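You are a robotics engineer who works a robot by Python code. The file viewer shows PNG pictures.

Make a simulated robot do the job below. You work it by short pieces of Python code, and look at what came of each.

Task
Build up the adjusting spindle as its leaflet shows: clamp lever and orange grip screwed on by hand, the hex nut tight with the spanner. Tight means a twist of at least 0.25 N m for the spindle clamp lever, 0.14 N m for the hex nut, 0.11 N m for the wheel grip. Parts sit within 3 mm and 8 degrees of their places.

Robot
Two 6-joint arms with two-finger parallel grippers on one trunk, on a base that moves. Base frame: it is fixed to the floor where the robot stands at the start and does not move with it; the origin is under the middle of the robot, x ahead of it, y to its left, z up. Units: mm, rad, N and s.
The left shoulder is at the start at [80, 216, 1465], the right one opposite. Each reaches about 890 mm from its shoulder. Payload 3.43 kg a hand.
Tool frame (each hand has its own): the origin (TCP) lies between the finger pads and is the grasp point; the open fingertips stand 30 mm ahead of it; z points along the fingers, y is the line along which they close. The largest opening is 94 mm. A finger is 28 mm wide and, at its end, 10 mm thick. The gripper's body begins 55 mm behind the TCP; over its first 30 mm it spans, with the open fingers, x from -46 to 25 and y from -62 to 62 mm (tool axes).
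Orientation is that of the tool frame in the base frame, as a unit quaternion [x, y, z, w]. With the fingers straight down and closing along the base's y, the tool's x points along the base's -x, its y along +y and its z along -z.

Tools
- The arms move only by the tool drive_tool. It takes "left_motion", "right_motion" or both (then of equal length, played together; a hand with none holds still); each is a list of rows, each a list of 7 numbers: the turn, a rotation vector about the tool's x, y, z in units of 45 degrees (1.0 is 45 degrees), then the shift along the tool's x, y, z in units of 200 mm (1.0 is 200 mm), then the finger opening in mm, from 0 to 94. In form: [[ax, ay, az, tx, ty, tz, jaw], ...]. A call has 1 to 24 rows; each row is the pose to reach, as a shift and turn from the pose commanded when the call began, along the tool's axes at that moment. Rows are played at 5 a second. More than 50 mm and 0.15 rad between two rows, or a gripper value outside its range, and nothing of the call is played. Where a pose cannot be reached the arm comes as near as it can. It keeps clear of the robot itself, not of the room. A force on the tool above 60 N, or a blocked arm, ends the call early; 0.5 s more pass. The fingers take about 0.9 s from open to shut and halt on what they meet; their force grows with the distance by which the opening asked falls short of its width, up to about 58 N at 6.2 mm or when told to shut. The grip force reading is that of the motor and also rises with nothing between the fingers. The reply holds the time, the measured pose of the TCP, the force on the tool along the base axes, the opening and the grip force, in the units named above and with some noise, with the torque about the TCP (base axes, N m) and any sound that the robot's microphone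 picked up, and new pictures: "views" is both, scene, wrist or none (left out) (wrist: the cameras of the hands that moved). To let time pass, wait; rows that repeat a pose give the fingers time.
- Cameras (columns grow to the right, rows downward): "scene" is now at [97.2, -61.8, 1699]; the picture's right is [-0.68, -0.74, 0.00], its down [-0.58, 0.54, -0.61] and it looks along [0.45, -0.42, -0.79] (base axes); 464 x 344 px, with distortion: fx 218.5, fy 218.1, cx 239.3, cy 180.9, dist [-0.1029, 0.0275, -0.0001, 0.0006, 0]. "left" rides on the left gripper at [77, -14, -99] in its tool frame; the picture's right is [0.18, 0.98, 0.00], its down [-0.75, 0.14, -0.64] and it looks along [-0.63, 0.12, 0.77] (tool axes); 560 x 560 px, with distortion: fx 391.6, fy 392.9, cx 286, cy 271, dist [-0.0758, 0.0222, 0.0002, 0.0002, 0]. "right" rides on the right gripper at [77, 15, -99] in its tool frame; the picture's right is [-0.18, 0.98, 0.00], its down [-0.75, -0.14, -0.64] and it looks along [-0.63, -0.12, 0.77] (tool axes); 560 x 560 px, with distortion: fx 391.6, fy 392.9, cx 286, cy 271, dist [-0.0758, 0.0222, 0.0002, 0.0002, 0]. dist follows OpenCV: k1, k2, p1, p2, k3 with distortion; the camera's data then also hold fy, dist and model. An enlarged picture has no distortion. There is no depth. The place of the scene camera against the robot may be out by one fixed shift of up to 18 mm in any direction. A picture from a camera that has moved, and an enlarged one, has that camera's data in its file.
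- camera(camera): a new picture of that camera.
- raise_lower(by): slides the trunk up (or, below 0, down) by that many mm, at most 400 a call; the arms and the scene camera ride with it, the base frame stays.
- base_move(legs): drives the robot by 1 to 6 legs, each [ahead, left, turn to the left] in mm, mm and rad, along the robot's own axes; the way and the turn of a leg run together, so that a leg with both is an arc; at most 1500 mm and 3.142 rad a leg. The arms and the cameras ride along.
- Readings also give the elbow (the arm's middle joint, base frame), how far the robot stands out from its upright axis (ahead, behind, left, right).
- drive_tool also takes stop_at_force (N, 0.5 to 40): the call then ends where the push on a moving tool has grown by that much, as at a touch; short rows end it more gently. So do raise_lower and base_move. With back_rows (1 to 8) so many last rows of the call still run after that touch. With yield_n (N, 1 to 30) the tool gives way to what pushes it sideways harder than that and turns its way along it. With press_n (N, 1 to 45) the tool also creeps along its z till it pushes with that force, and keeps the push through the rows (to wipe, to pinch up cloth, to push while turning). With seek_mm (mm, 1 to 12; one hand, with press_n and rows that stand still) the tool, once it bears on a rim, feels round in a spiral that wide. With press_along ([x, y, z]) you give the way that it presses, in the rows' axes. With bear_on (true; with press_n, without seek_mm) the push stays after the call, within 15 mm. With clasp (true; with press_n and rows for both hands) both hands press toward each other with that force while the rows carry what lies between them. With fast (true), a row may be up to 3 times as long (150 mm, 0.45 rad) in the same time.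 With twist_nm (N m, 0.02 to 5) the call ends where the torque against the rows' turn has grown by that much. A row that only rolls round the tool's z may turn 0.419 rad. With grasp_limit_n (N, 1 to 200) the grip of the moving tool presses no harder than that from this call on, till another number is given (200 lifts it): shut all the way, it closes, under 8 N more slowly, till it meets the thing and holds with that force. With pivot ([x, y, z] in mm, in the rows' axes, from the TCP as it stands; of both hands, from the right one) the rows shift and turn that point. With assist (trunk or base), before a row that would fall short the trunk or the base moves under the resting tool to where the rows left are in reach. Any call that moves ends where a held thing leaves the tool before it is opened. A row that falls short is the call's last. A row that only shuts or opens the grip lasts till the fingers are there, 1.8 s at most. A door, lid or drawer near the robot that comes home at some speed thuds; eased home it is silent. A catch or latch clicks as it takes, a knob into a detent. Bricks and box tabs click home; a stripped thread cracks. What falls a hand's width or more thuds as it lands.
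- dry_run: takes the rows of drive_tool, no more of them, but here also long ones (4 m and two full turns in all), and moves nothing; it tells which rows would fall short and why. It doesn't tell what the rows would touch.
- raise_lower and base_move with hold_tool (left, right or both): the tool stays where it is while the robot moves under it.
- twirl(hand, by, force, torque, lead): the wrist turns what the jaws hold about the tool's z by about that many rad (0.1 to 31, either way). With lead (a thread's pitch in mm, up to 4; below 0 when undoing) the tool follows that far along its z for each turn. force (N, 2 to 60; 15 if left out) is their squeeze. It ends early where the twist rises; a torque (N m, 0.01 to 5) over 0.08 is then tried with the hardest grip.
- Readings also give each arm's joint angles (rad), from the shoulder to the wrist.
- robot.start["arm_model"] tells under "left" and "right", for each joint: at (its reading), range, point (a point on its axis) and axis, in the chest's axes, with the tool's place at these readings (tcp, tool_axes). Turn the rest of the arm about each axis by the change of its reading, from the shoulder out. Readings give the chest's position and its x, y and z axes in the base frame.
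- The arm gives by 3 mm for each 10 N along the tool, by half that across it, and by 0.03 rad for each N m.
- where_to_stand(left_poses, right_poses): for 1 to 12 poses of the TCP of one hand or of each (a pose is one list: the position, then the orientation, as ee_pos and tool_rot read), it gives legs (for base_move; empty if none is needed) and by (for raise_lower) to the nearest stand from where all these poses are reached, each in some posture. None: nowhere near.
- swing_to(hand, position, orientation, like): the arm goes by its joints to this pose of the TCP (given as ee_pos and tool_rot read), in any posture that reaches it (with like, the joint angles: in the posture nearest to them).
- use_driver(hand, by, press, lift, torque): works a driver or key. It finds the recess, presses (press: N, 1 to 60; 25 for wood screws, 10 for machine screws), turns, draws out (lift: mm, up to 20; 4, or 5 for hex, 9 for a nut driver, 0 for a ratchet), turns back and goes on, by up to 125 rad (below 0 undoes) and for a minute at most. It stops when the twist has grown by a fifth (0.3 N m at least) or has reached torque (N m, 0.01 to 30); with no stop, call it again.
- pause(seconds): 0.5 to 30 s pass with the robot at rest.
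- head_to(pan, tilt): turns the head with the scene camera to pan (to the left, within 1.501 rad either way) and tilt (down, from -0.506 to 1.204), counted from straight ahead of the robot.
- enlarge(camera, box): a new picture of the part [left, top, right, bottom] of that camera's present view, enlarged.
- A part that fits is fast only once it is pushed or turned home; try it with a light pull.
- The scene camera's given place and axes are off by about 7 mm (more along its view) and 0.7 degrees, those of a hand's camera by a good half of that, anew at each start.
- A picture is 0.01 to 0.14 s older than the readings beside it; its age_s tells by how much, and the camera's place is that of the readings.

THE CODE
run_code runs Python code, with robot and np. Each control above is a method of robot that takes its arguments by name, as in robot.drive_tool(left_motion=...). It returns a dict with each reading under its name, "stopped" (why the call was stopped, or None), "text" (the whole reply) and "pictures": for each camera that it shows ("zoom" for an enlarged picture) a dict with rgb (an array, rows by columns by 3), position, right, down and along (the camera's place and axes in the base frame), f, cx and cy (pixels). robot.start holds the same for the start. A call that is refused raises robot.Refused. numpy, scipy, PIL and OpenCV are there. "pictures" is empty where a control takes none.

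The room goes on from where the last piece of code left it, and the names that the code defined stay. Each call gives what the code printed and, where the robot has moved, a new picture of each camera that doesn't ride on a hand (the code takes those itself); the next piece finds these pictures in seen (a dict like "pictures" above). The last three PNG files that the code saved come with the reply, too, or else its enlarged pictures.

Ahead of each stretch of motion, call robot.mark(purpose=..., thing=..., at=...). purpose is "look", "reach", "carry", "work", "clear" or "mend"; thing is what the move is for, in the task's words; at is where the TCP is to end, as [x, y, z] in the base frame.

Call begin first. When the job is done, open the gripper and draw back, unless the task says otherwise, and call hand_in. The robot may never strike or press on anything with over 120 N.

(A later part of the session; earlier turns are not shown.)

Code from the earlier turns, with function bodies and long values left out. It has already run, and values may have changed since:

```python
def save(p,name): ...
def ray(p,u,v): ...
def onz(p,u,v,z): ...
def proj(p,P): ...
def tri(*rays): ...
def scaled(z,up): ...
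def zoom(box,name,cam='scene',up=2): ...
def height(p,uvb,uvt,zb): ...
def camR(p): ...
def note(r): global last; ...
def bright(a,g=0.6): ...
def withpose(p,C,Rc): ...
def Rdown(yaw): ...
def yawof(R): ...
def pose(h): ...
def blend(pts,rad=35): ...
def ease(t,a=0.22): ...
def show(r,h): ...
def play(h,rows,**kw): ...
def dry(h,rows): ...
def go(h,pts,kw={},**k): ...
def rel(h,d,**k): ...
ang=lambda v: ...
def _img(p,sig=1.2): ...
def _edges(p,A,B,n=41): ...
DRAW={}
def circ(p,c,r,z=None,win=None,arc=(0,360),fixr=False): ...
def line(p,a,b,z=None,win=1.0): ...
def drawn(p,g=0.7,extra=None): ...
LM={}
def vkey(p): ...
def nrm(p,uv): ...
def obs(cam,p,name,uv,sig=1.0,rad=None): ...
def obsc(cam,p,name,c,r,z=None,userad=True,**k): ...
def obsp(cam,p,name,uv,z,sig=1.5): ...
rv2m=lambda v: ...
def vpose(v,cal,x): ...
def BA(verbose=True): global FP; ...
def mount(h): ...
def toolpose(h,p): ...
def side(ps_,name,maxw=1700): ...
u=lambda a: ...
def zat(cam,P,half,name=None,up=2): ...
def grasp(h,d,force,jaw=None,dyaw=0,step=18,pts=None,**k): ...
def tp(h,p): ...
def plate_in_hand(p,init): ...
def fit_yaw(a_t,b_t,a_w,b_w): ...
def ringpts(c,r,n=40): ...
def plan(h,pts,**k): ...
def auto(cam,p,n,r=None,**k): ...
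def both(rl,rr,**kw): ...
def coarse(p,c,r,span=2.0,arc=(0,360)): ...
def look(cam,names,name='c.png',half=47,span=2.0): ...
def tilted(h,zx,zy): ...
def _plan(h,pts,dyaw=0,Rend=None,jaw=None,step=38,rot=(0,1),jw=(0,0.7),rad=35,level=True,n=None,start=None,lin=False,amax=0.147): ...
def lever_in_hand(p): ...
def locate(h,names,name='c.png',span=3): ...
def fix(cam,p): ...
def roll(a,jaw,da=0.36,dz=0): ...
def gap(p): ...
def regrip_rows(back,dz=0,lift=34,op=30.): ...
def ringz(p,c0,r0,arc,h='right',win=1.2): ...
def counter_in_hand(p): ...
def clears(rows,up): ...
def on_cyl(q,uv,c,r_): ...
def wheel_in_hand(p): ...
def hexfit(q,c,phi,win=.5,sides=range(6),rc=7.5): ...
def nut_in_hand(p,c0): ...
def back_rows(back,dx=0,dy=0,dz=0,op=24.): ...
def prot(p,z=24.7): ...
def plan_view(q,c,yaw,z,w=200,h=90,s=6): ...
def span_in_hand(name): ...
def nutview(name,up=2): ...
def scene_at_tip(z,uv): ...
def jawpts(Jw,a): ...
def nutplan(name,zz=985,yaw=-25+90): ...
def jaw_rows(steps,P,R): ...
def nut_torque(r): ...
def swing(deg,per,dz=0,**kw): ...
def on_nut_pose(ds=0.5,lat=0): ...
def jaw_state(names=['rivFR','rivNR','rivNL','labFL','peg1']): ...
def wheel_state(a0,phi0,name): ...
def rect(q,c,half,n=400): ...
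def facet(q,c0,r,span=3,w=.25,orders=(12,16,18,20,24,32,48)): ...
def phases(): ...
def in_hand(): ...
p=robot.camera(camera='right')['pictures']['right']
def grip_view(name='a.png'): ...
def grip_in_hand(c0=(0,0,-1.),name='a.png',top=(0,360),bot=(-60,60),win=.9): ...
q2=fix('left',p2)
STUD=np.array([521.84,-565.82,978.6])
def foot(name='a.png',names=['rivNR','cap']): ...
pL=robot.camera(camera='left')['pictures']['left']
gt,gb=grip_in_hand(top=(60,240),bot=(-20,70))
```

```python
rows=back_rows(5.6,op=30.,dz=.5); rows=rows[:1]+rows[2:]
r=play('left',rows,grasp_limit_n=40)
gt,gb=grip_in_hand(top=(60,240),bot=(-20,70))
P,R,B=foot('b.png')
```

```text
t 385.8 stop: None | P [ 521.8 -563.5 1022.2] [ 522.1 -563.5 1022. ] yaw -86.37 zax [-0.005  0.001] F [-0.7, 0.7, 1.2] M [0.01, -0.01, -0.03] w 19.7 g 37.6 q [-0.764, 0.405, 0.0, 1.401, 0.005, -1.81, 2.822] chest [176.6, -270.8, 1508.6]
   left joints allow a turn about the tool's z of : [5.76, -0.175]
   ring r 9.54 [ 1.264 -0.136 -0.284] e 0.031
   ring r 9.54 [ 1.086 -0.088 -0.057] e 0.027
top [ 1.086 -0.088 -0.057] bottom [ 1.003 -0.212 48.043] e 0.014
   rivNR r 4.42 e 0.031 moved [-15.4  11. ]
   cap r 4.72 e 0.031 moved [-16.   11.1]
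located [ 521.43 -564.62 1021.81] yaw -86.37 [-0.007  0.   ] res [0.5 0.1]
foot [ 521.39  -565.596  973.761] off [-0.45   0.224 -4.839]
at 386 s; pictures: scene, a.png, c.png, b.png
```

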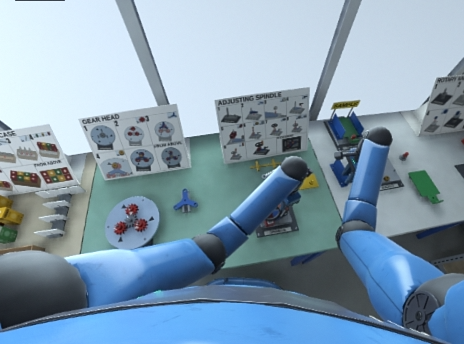

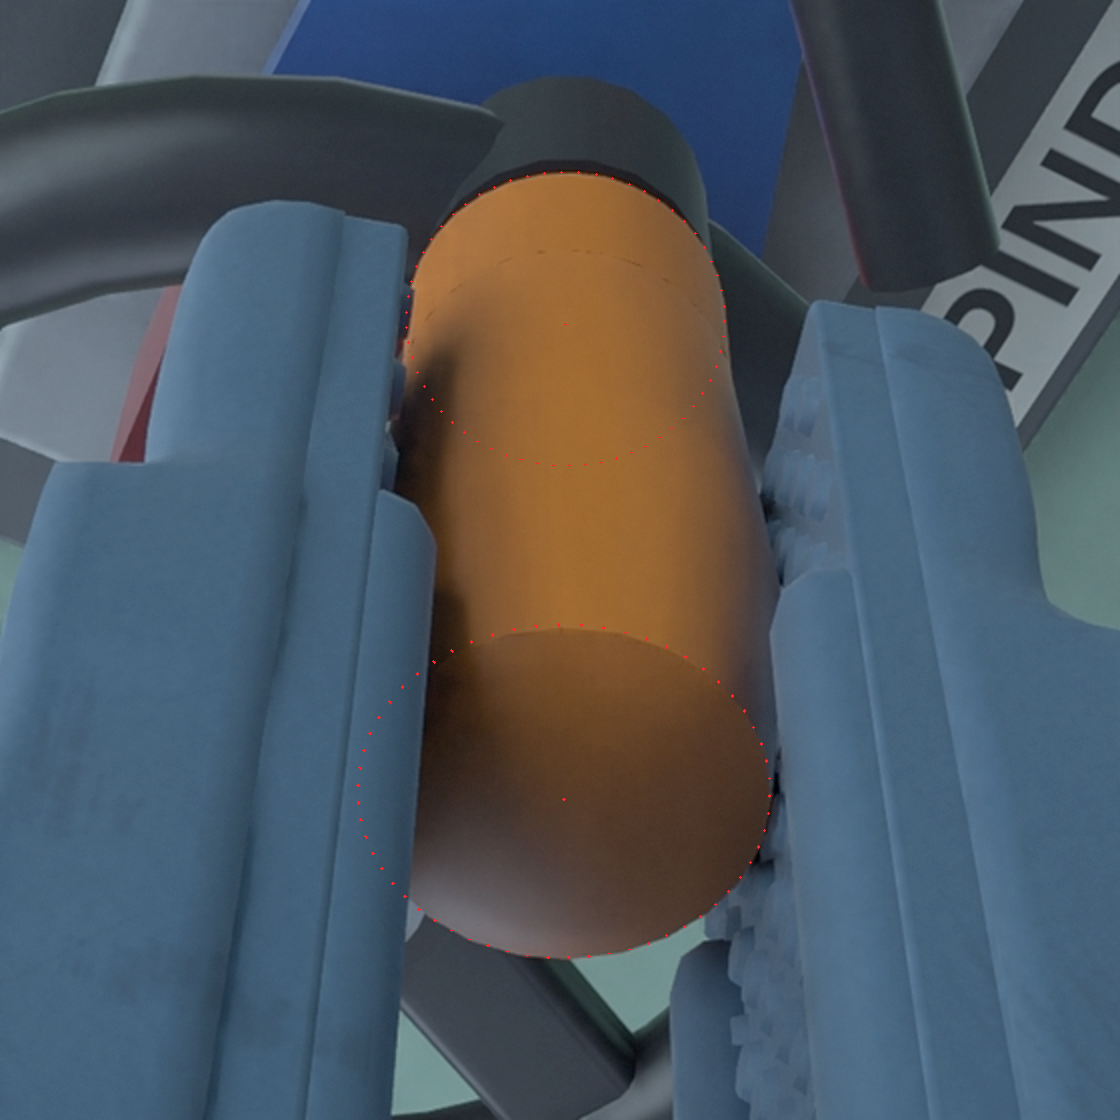

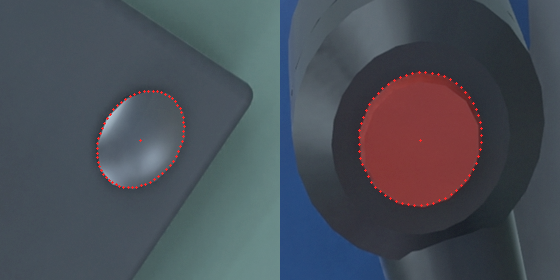

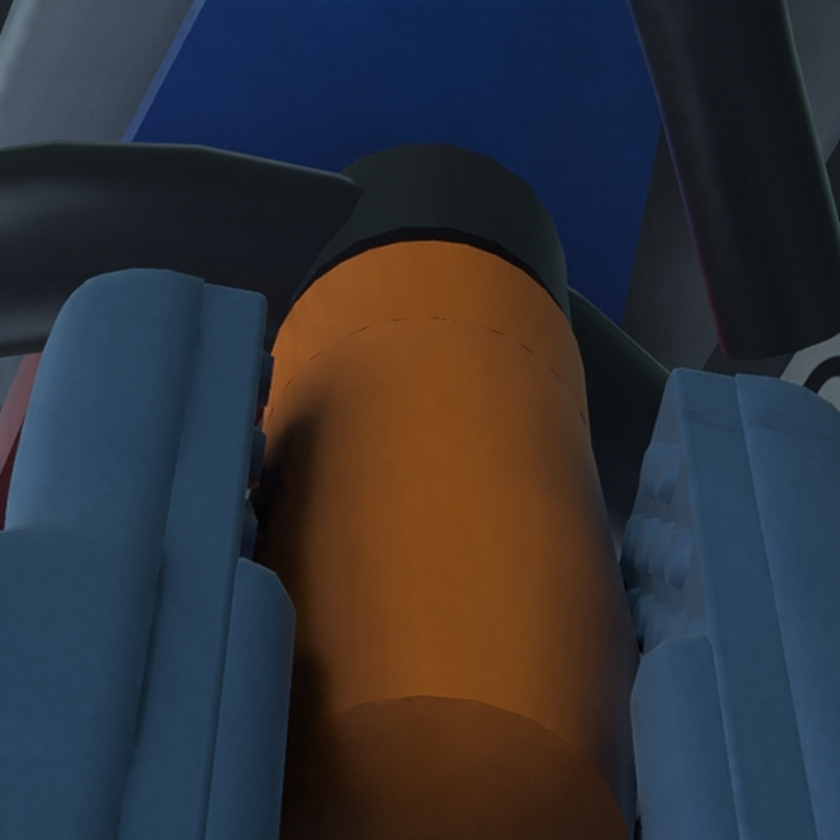

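```python
def stroke(a=5.65,tw=.16):
    pv=[float((gt[0]+gb[0])/2),0.,0.]
    return play('left',roll(a,0,dz=a/6.283),pivot=pv,twist_nm=tw)
def regrip(a=5.65,force=40):
    P,R=pose('left'); e=(gt[0]+gb[0])/2
    rows=back_rows(a,dx=e,op=30.); rows=rows[:1]+rows[2:]
    return play('left',[[float(v) for v in x] for x in rows],grasp_limit_n=force)
r=stroke()
if r['stopped'] is None:
    gt,gb=grip_in_hand(name=None,top=(60,240),bot=(-20,70))
    r=regrip()
    gt,gb=grip_in_hand(name=None,top=(60,240),bot=(-20,70))
    P,R,B=foot('b.png')
```

```text
t 389.5 stop: None | P [ 520.9 -564.  1022.6] [ 521.1 -564.3 1022.6] yaw -49.91 zax [-0.002 -0.   ] F [1.0, -0.4, 2.8] M [-0.01, -0.01, 0.05] w 19.6 g 36.8 q [-0.768, 0.403, 0.0, 1.401, 0.002, -1.805, -2.824] chest [176.6, -270.5, 1508.6]
   left joints allow a turn about the tool's z of : [0.175, -5.76]
   ring r 9.54 [ 1.152 -0.115 -0.127] e 0.024
   ring r 9.54 [ 1.038 -0.101  0.01 ] e 0.026
top [ 1.038 -0.101  0.01 ] bottom [ 0.965 -0.124 48.11 ] e 0.012
t 395.1 stop: None | P [ 523.  -564.7 1020.8] [ 523.1 -565.1 1020.6] yaw -86.14 zax [-0.003  0.004] F [-0.8, 0.9, 2.0] M [0.03, -0.01, 0.02] w 20.1 g 33.1 q [-0.766, 0.408, 0.0, 1.388, 0.002, -1.801, 2.827] chest [176.6, -270.8, 1508.6]
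   left joints allow a turn about the tool's z of : [5.76, -0.175]
   ring r 9.54 [-0.174 -0.124 -1.837] e 0.029
   ring r 9.54 [-0.215 -0.116 -1.787] e 0.028
top [-0.215 -0.116 -1.787] bottom [-0.243 -0.123 46.313] e 0.012
   rivNR r 4.44 e 0.027 moved [-20.8   8.6]
   cap r 4.75 e 0.033 moved [-26.3   6.2]
located [ 521.46 -566.34 1020.49] yaw -86.23 [-0.003  0.004] res [0.7 0.3]
foot [ 521.439 -565.901  974.179] off [-0.401 -0.081 -4.421]
at 395 s; pictures: scene, c.png, b.png
```

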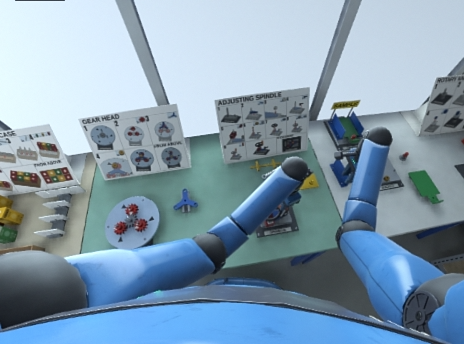

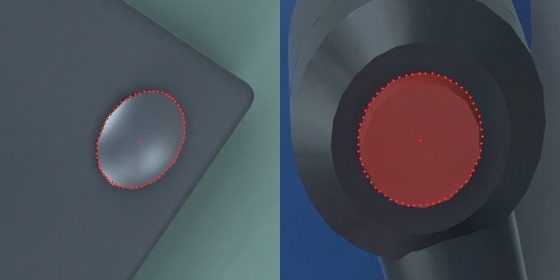

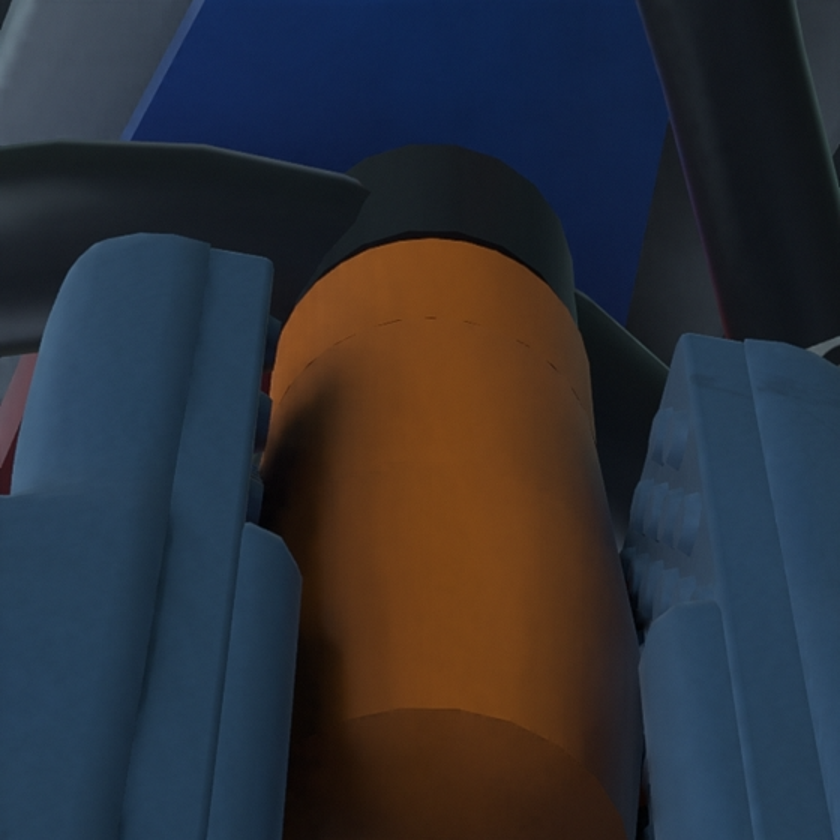

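```python
r=stroke()
if r['stopped'] is None:
    gt,gb=grip_in_hand(c0=gt,name=None,top=(60,240),bot=(-20,70))
    r=regrip()
    gt,gb=grip_in_hand(c0=gt,name=None,top=(60,240),bot=(-20,70))
    P,R,B=foot('b.png')
```

```text
t 398.7 stop: None | P [ 523.5 -565.7 1019.8] [ 522.6 -565.4 1020.1] yaw -49.84 zax [ 0.001 -0.   ] F [-1.4, -1.3, -0.1] M [0.0, 0.03, 0.04] w 20.1 g 33.3 q [-0.766, 0.401, 0.0, 1.396, 0.0, -1.796, -2.822] chest [177.3, -271.3, 1509.4]
   left joints allow a turn about the tool's z of : [0.175, -5.76]
   ring r 9.54 [-0.703  0.025 -1.11 ] e 0.030
   ring r 9.54 [-0.71   0.026 -1.102] e 0.030
top [-0.71   0.026 -1.102] bottom [-0.683  0.057 46.998] e 0.013
t 403.5 stop: None | P [ 523.  -566.1 1020.7] [ 522.5 -565.9 1020.9] yaw -86.29 zax [-0.001  0.004] F [2.2, -0.8, 0.7] M [0.02, -0.02, -0.02] w 20.1 g 36.4 q [-0.768, 0.405, 0.0, 1.393, 0.0, -1.799, 2.826] chest [177.2, -270.8, 1508.9]
   left joints allow a turn about the tool's z of : [5.76, -0.175]
   ring r 9.54 [-0.219 -0.153 -1.06 ] e 0.031
   ring r 9.54 [-0.25  -0.148 -1.023] e 0.032
top [-0.25  -0.148 -1.023] bottom [-0.352 -0.111 47.077] e 0.013
   rivNR r 4.45 e 0.028 moved [-9.4  5.3]
   cap r 4.78 e 0.033 moved [-13.3   8.4]
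located [ 521.19 -566.48 1020.99] yaw -86.23 [0.    0.003] res [0.4 0.3]
foot [ 521.284 -565.985  973.913] off [-0.556 -0.165 -4.687]
at 404 s; pictures: scene, c.png, b.png
```

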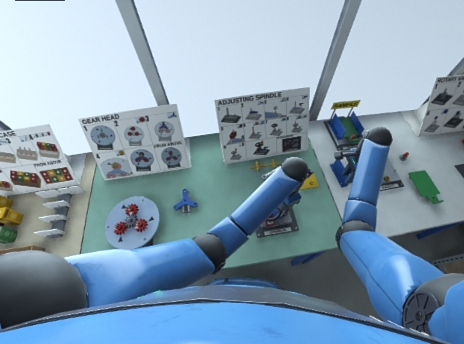

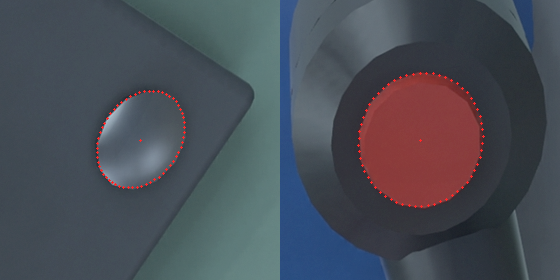

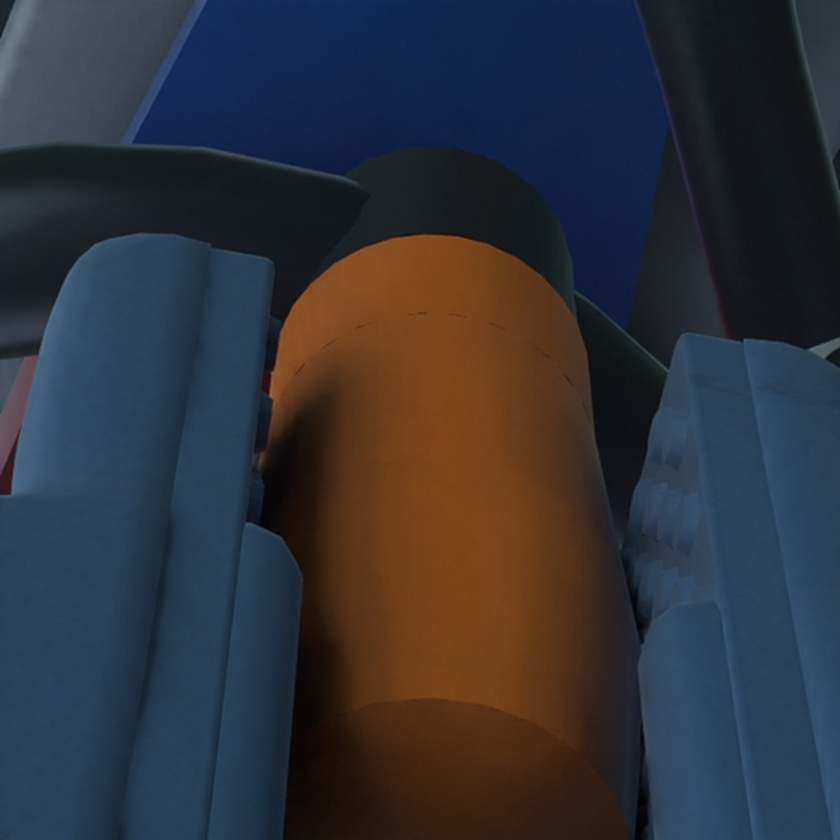

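```python
r=stroke()
if r['stopped'] is None:
    gt,gb=grip_in_hand(c0=gt,name=None,top=(60,240),bot=(-20,70))
    r=regrip()
    gt,gb=grip_in_hand(c0=gt,name=None,top=(60,240),bot=(-20,70))
    P,R,B=foot('b.png')
```

```text
t 407.2 stop: None | P [ 521.8 -565.2 1019.5] [ 521.3 -564.8 1019.6] yaw -50.40 zax [ 0.002 -0.001] F [1.4, -3.9, 1.3] M [-0.07, -0.01, 0.02] w 20.1 g 35.9 q [-0.768, 0.4, 0.0, 1.398, 0.0, -1.794, -2.833] chest [176.9, -271.3, 1508.9]
   left joints allow a turn about the tool's z of : [0.175, -5.76]
   ring r 9.54 [-0.055 -0.164 -1.218] e 0.039
   ring r 9.54 [ 0.34  -0.271 -1.692] e 0.029
top [ 0.34  -0.271 -1.692] bottom [-0.136 -0.159 46.408] e 0.013
t 411.9 stop: None | P [ 521.8 -565.3 1019.7] [ 521.6 -564.9 1019.7] yaw -86.07 zax [-0.002  0.002] F [-2.3, -2.7, 1.1] M [0.02, -0.02, 0.03] w 20.1 g 37.7 q [-0.766, 0.403, 0.0, 1.391, 0.002, -1.798, 2.827] chest [176.8, -270.9, 1507.5]
   left joints allow a turn about the tool's z of : [5.76, -0.175]
   ring r 9.54 [-0.064 -0.177 -0.979] e 0.031
   ring r 9.54 [-0.553 -0.062 -0.386] e 0.022
top [-0.553 -0.062 -0.386] bottom [-0.457 -0.022 47.714] e 0.016
   rivNR r 4.45 e 0.030 moved [-9.1 17.4]
   cap r 4.77 e 0.025 moved [-9.9 20.8]
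located [ 521.04 -566.09 1019.56] yaw -86.10 [-0.003  0.002] res [0.3 0.2]
foot [ 520.905 -565.531  971.846] off [-0.935  0.289 -6.754]
at 412 s; pictures: scene, c.png, b.png
```

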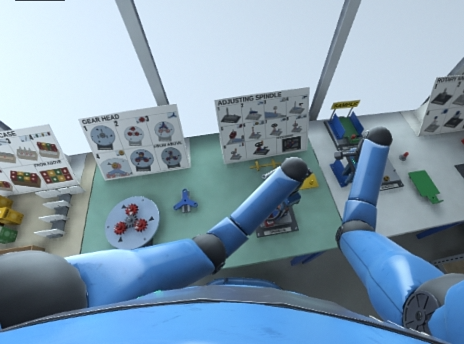

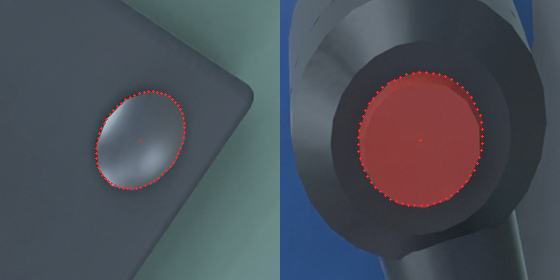

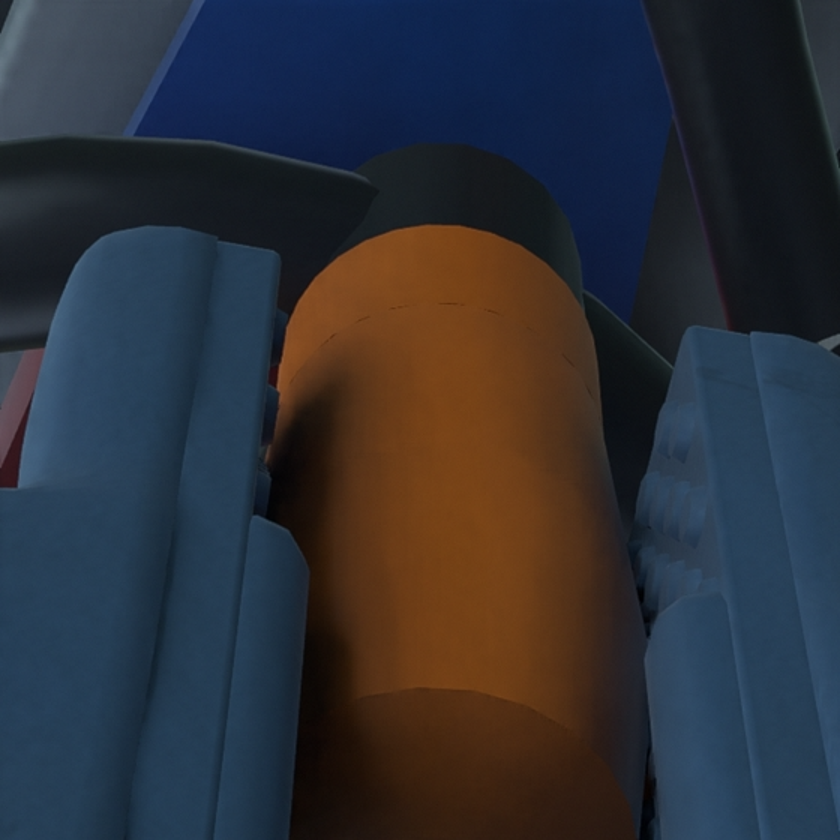

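```python
rows=roll(5.6,0,da=.24); sh=Rdown(yawof(pose('left')[1])).T@np.array([.5,0,0])
for i,x in enumerate(rows): x[3],x[4]=[float(v*min(1,(i+1)/6)/200) for v in sh[:2]]; x[5]=float(min(.5,(i+1)*.04)/200)
r=play('left',rows,pivot=[-.5,0.,0.],twist_nm=.14)
pL=robot.camera(camera='left')['pictures']['left']; side([pL['rgb']],'b.png')
G0=zoom([225,140,345,260],'a.png','left',1.5)
```

```text
t 414.8 stop: stopped in row 13 (left hand): the torque grew by the amount asked; the commanded pose is now the measured one | P [ 521.8 -565.1 1019.3] [ 521.  -564.6 1019.1] yaw 126.38 zax [ 0.004 -0.001] F [0.0, -1.3, 1.5] M [0.08, -0.07, -0.17] w 20.1 g 37.4 q [-0.768, 0.401, 0.0, 1.395, -0.002, -1.794, 0.253] chest [177.2, -270.5, 1507.5]
   left joints allow a turn about the tool's z of : [3.142, -2.618]
   stopped in row 13 (left hand) : the torque grew by the amount asked; the commanded pose is now the measured one
at 415 s; pictures: scene, b.png, a.png
```

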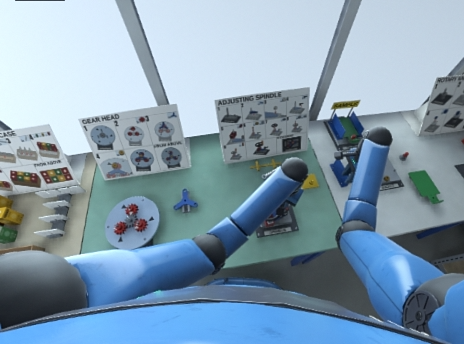

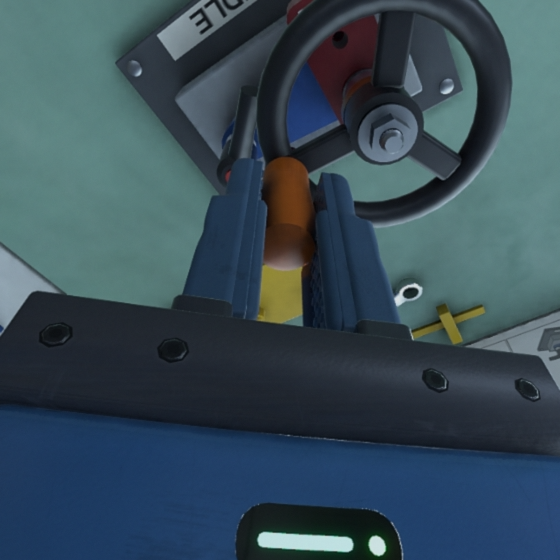

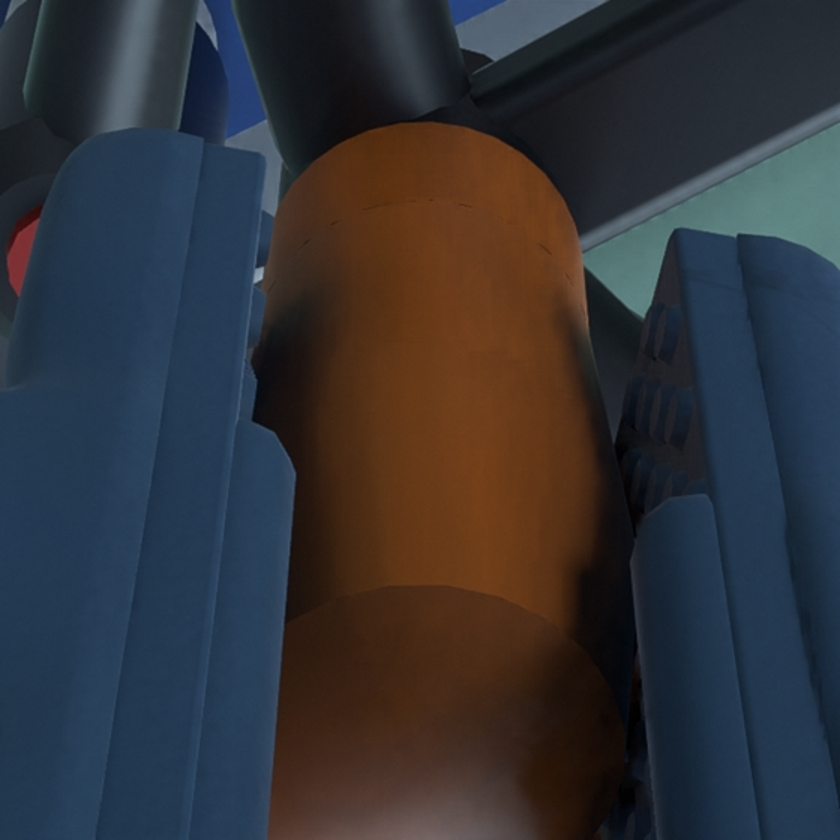

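```python
r=play('left',roll(np.radians(10),0,da=np.radians(2.5)),grasp_limit_n=58)
G1=zoom([225,140,345,260],None,'left',1.5); side([G0['rgb'],G1['rgb']],'a.png')
```

```text
t 416.0 stop: None | P [ 521.6 -565.1 1019.3] [ 521.5 -565.1 1019.2] yaw 116.95 zax [0.003 0.   ] F [-1.1, 0.5, 0.1] M [-0.01, 0.01, 0.19] w 19.4 g 54.7 q [-0.77, 0.403, 0.0, 1.393, -0.003, -1.794, 0.091] chest [177.1, -271.0, 1507.6]
   left joints allow a turn about the tool's z of : [2.967, -2.793]
at 416 s; pictures: scene, a.png
```

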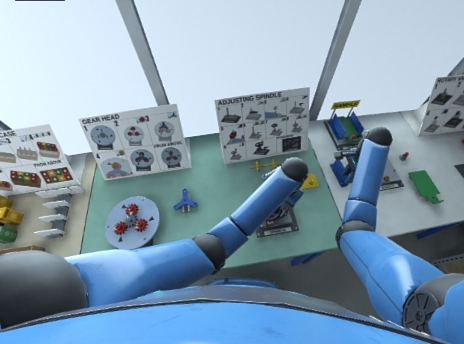

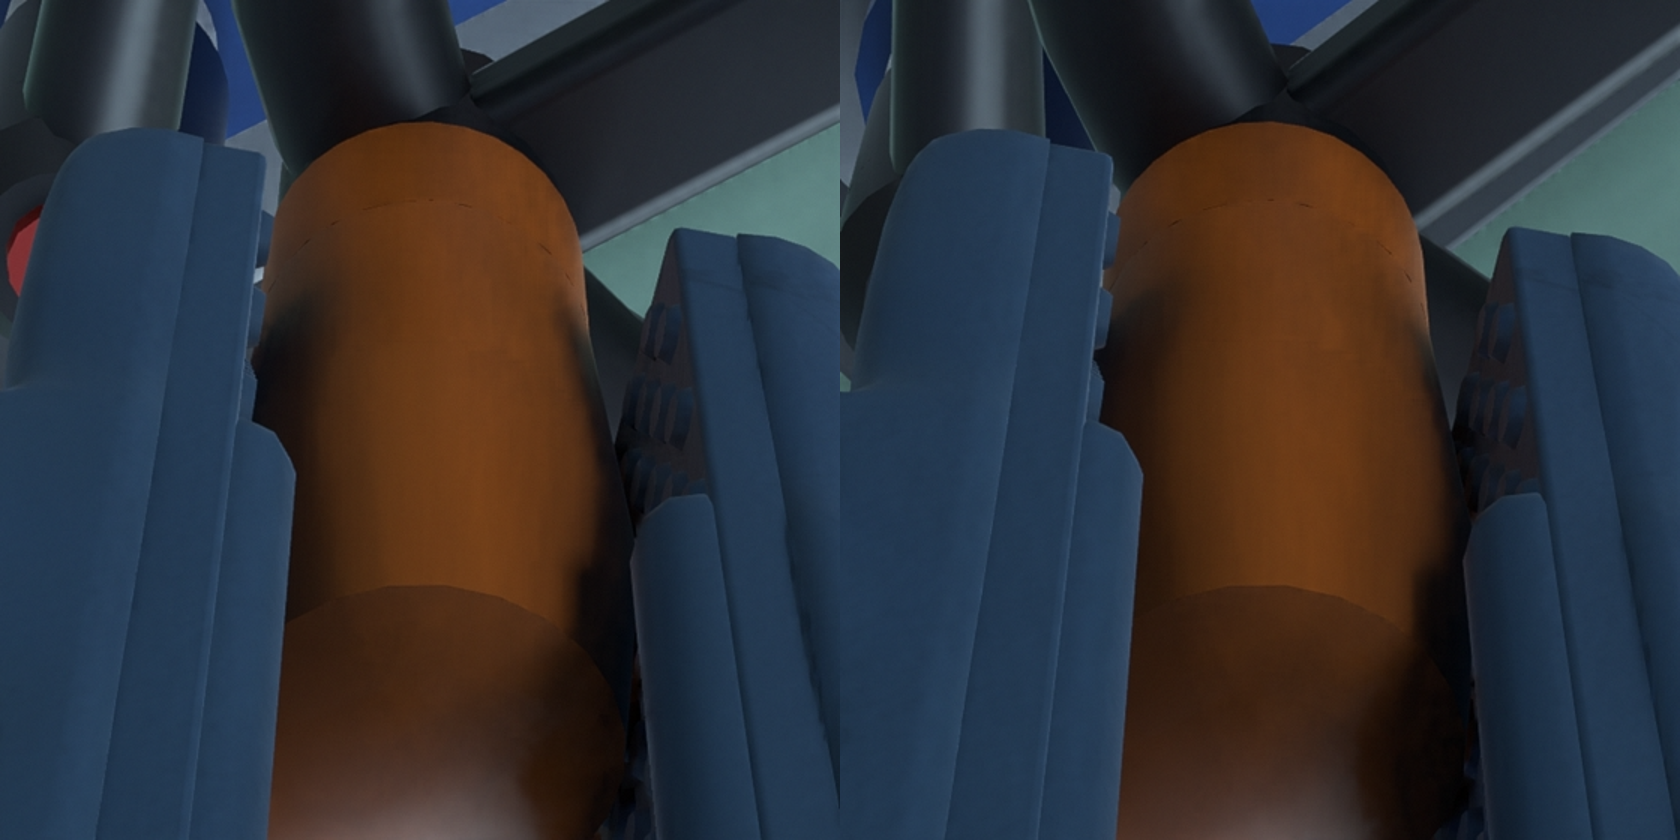

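```python
r=play('left',roll(np.radians(12),0,da=np.radians(3)))
G2=zoom([225,140,345,260],None,'left',1.5); side([G1['rgb'],G2['rgb']],'a.png')
```

```text
t 417.1 stop: None | P [ 521.3 -565.5 1019.1] [ 520.8 -565.  1019.6] yaw 105.51 zax [-0.    -0.001] F [-2.0, -0.8, 1.3] M [-0.01, 0.03, 0.52] w 19.7 g 58.1 q [-0.768, 0.403, 0.0, 1.391, 0.0, -1.794, -0.108] chest [177.1, -271.1, 1507.6]
   left joints allow a turn about the tool's z of : [2.793, -3.142]
at 417 s; pictures: scene, a.png
```

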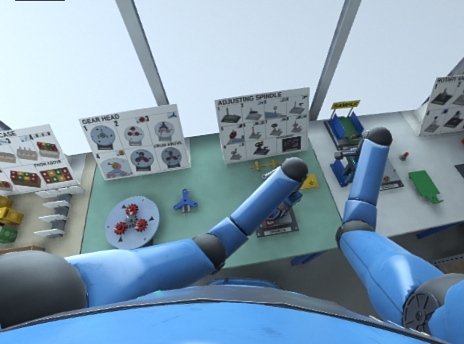

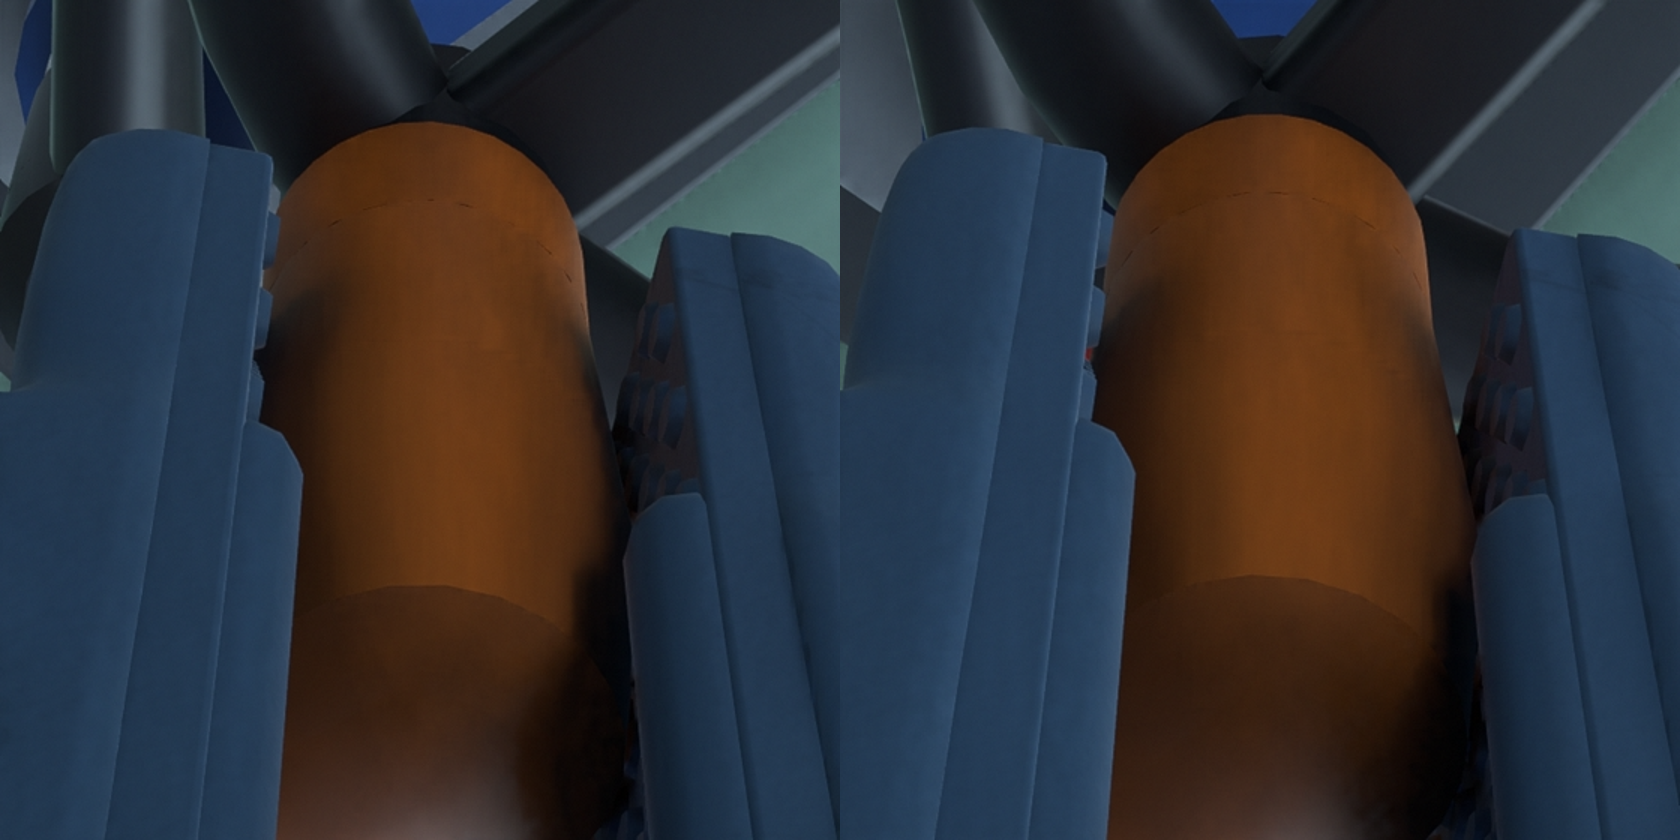

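```python
robot.mark(purpose='clear',thing='orange grip',at=[560.,-300.,1050.])
r=play('left',[[0,0,0,0,0,0,42.]]+[[0,0,0,0,0,-z/200,42.] for z in (10,32,52)])
pL=robot.camera(camera='left')['pictures']['left']; zoom([130,0,530,300],'b.png','left',2)
P,R=locate('left',['tip','rivNR','rivNL'])
p1=zat('left',LM['tip']-[0,0,4],47,None,1.5); q=fix('left',p1)
c,phi,a_=hexfit(q,np.r_[LM['tip'][:2],984.0],17,win=.45); DRAW.pop(id(p1['rgb']),None); c,phi,a_=hexfit(q,c,phi,win=.25)
c0=np.array([520.7,-565.6,1019.6]); p2=zat('left',c0,60,None,1.5); q2=fix('left',p2)
s,r_,e=circ(q2,coarse(q2,c0,9.54,3.0),9.54,win=.4); print('grip top',s,r_,e,'wheel %.2f'%ang(s-LM['tip']),np.linalg.norm((s-LM['tip'])[:2]),'off place',(s-LM['tip']-44*u(-101.8))[:2],'nut %.2f'%phi)
side([drawn(q),drawn(q2)],'a.png')
```

```text
t 418.7 stop: None | P [ 522.7 -564.8 1071.4] [ 522.2 -565.1 1070.9] yaw 104.48 zax [ 0.001 -0.   ] F [-0.5, 0.6, -1.2] M [0.0, -0.02, -0.02] w 42.0 g 0.0 q [-0.764, 0.429, 0.0, 1.518, 0.0, -1.946, -0.131] chest [177.3, -271.1, 1507.6]
   left joints allow a turn about the tool's z of : [2.793, -3.142]
   tip r 2.96 e 0.017 moved [-10.2  11.3]
   rivNR r 4.42 e 0.023 moved [-2.3  1.8]
rivNL out of view
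located [ 522.03 -564.44 1070.63] yaw 104.36 [-0.    -0.001] res [0.4 1. ]
   hex [ 530.861 -522.684   17.513    6.528] res 0.014
   hex [ 530.866 -522.682   17.489    6.529] res 0.055
grip top [ 520.042 -564.985 1019.6  ] 9.443327997569968 0.024353319943605456 wheel -104.28 43.70508560077068 off place [-1.786  0.716] nut 17.49
at 419 s; pictures: scene, b.png, c.png, a.png
```

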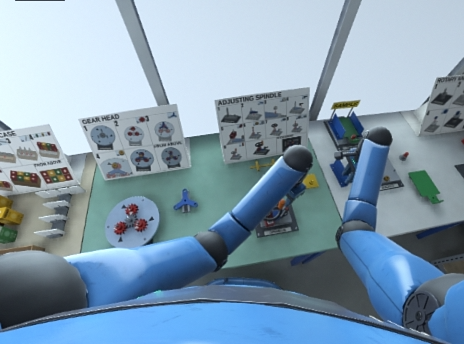

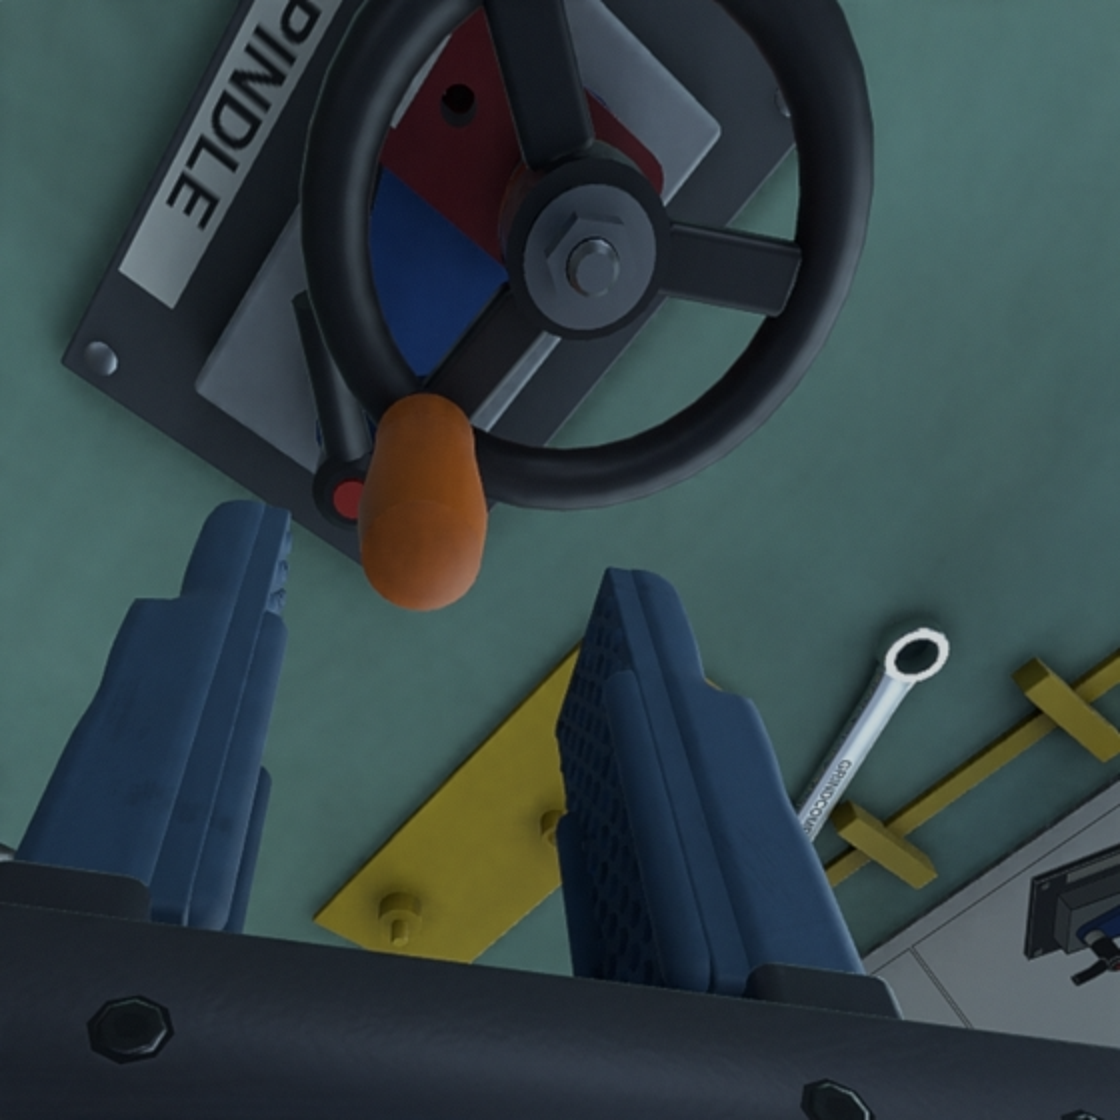

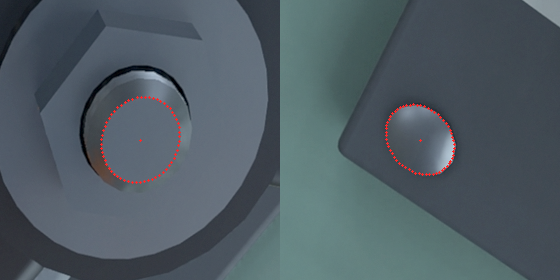

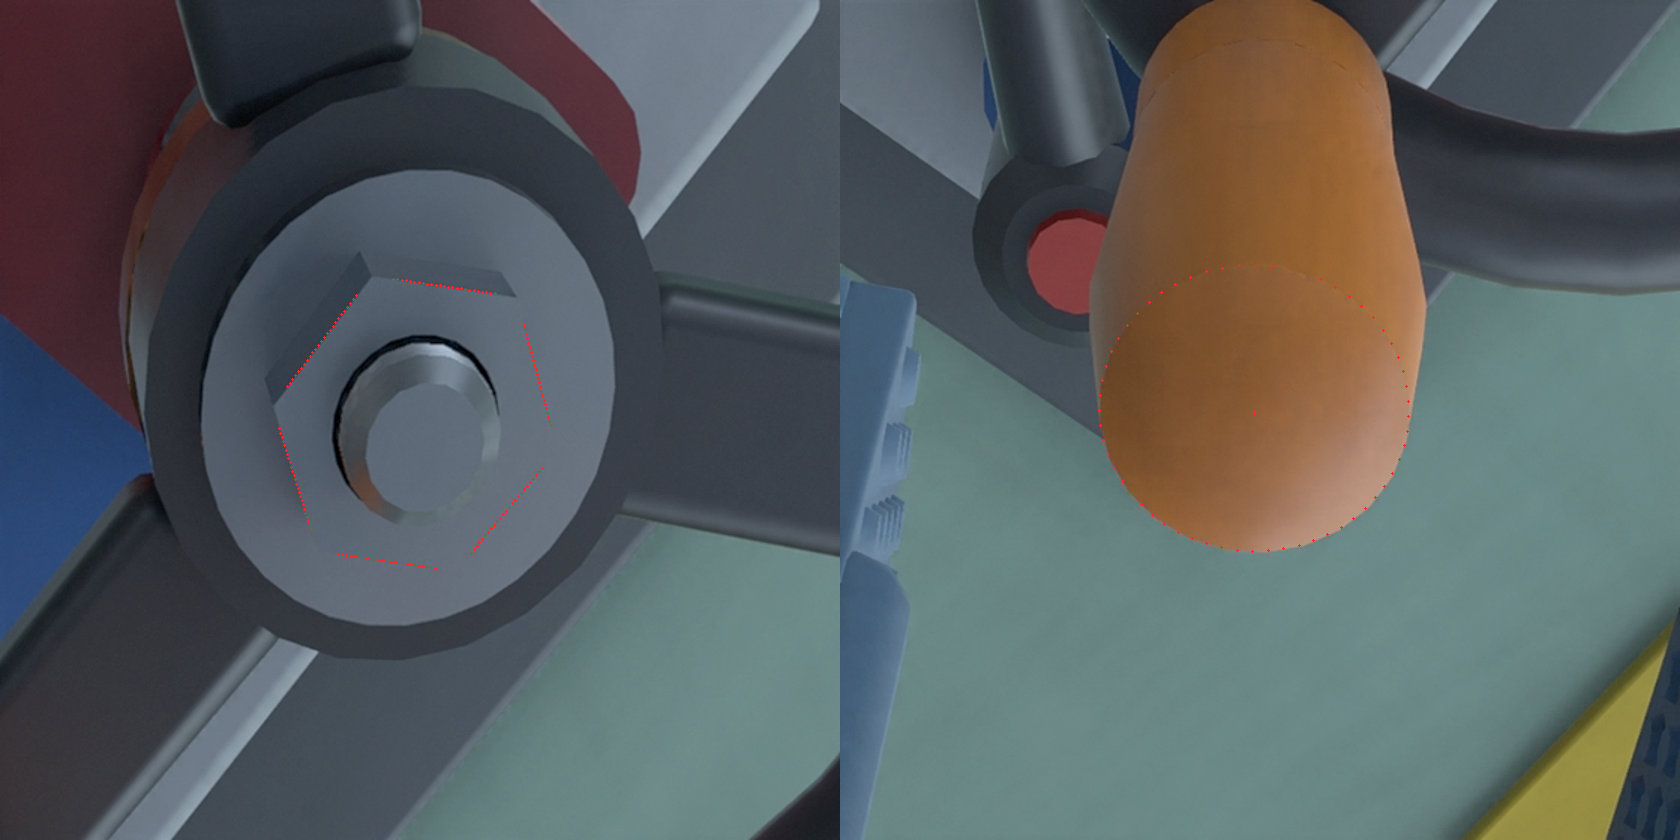

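```python
go('left',[np.array([535,-495,1066.]),np.array([560,-300,1040.])],step=42)
p=robot.camera(camera='scene')['pictures']['scene']; uu,vv=proj(fix('scene',p),np.array([520,-550,930.]))
zoom([uu-42,vv-34,uu+42,vv+29],'a.png','scene',2)
zoom([208,84,318,166],'b.png','scene',3)
zoom([60,70,440,290],'c.png','scene',3)
```

```text
9 rows: left hand would fall short: row 4, 5 (row 4: joint 5 at its end (1 is at the shoulder); short by 10.0 mm and 0.0 rad; another posture of the arm reaches the last pose; with assist the robot looks for a place from which the rows are in reach)
Traceback (most recent call last):
  File "code152", line 2, in <module>
    go('left',[np.array([535,-495,1066.]),np.array([560,-300,1040.])],step=42)
    ~~^^^^^^^^^^^^^^^^^^^^^^^^^^^^^^^^^^^^^^^^^^^^^^^^^^^^^^^^^^^^^^^^^^^^^^^^
  File "code16", line 54, in go
    if not dry(h,rows): raise RuntimeError('short')
                        ^^^^^^^^^^^^^^^^^^^^^^^^^^^
RuntimeError: short
at 419 s; pictures: scene
```

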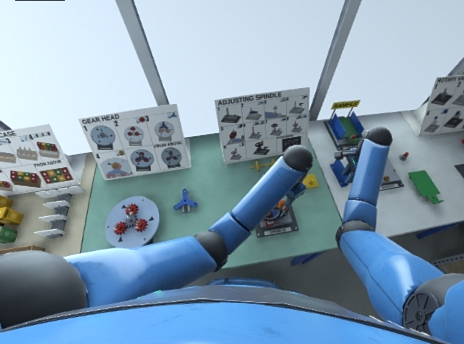

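```python
robot.mark(purpose='clear',thing='orange grip',at=[660.,-300.,1040.])
go('left',[np.array([580,-500,1066.]),np.array([660,-300,1040.])],step=42)
p=robot.camera(camera='scene')['pictures']['scene']; uu,vv=proj(fix('scene',p),np.array([520,-550,930.]))
zoom([uu-42,vv-34,uu+42,vv+29],'a.png','scene',2)
zoom([208,84,318,166],'b.png','scene',3)
zoom([60,70,440,290],'c.png','scene',3)
```

```text
10 rows: every row is in reach
t 421.1 stop: None | P [ 658.8 -299.3 1039. ] [ 658.3 -299.5 1039.5] yaw 104.56 zax [-0.    -0.001] F [1.1, -1.4, -0.7] M [-0.02, 0.03, 0.01] w 42.0 g 0.0 q [-0.119, 0.089, 0.0, 1.899, 0.002, -1.986, -0.777] chest [177.4, -271.0, 1507.6]
   left joints allow a turn about the tool's z of : [2.094, -3.665]
at 421 s; pictures: scene, a.png, b.png, c.png
```

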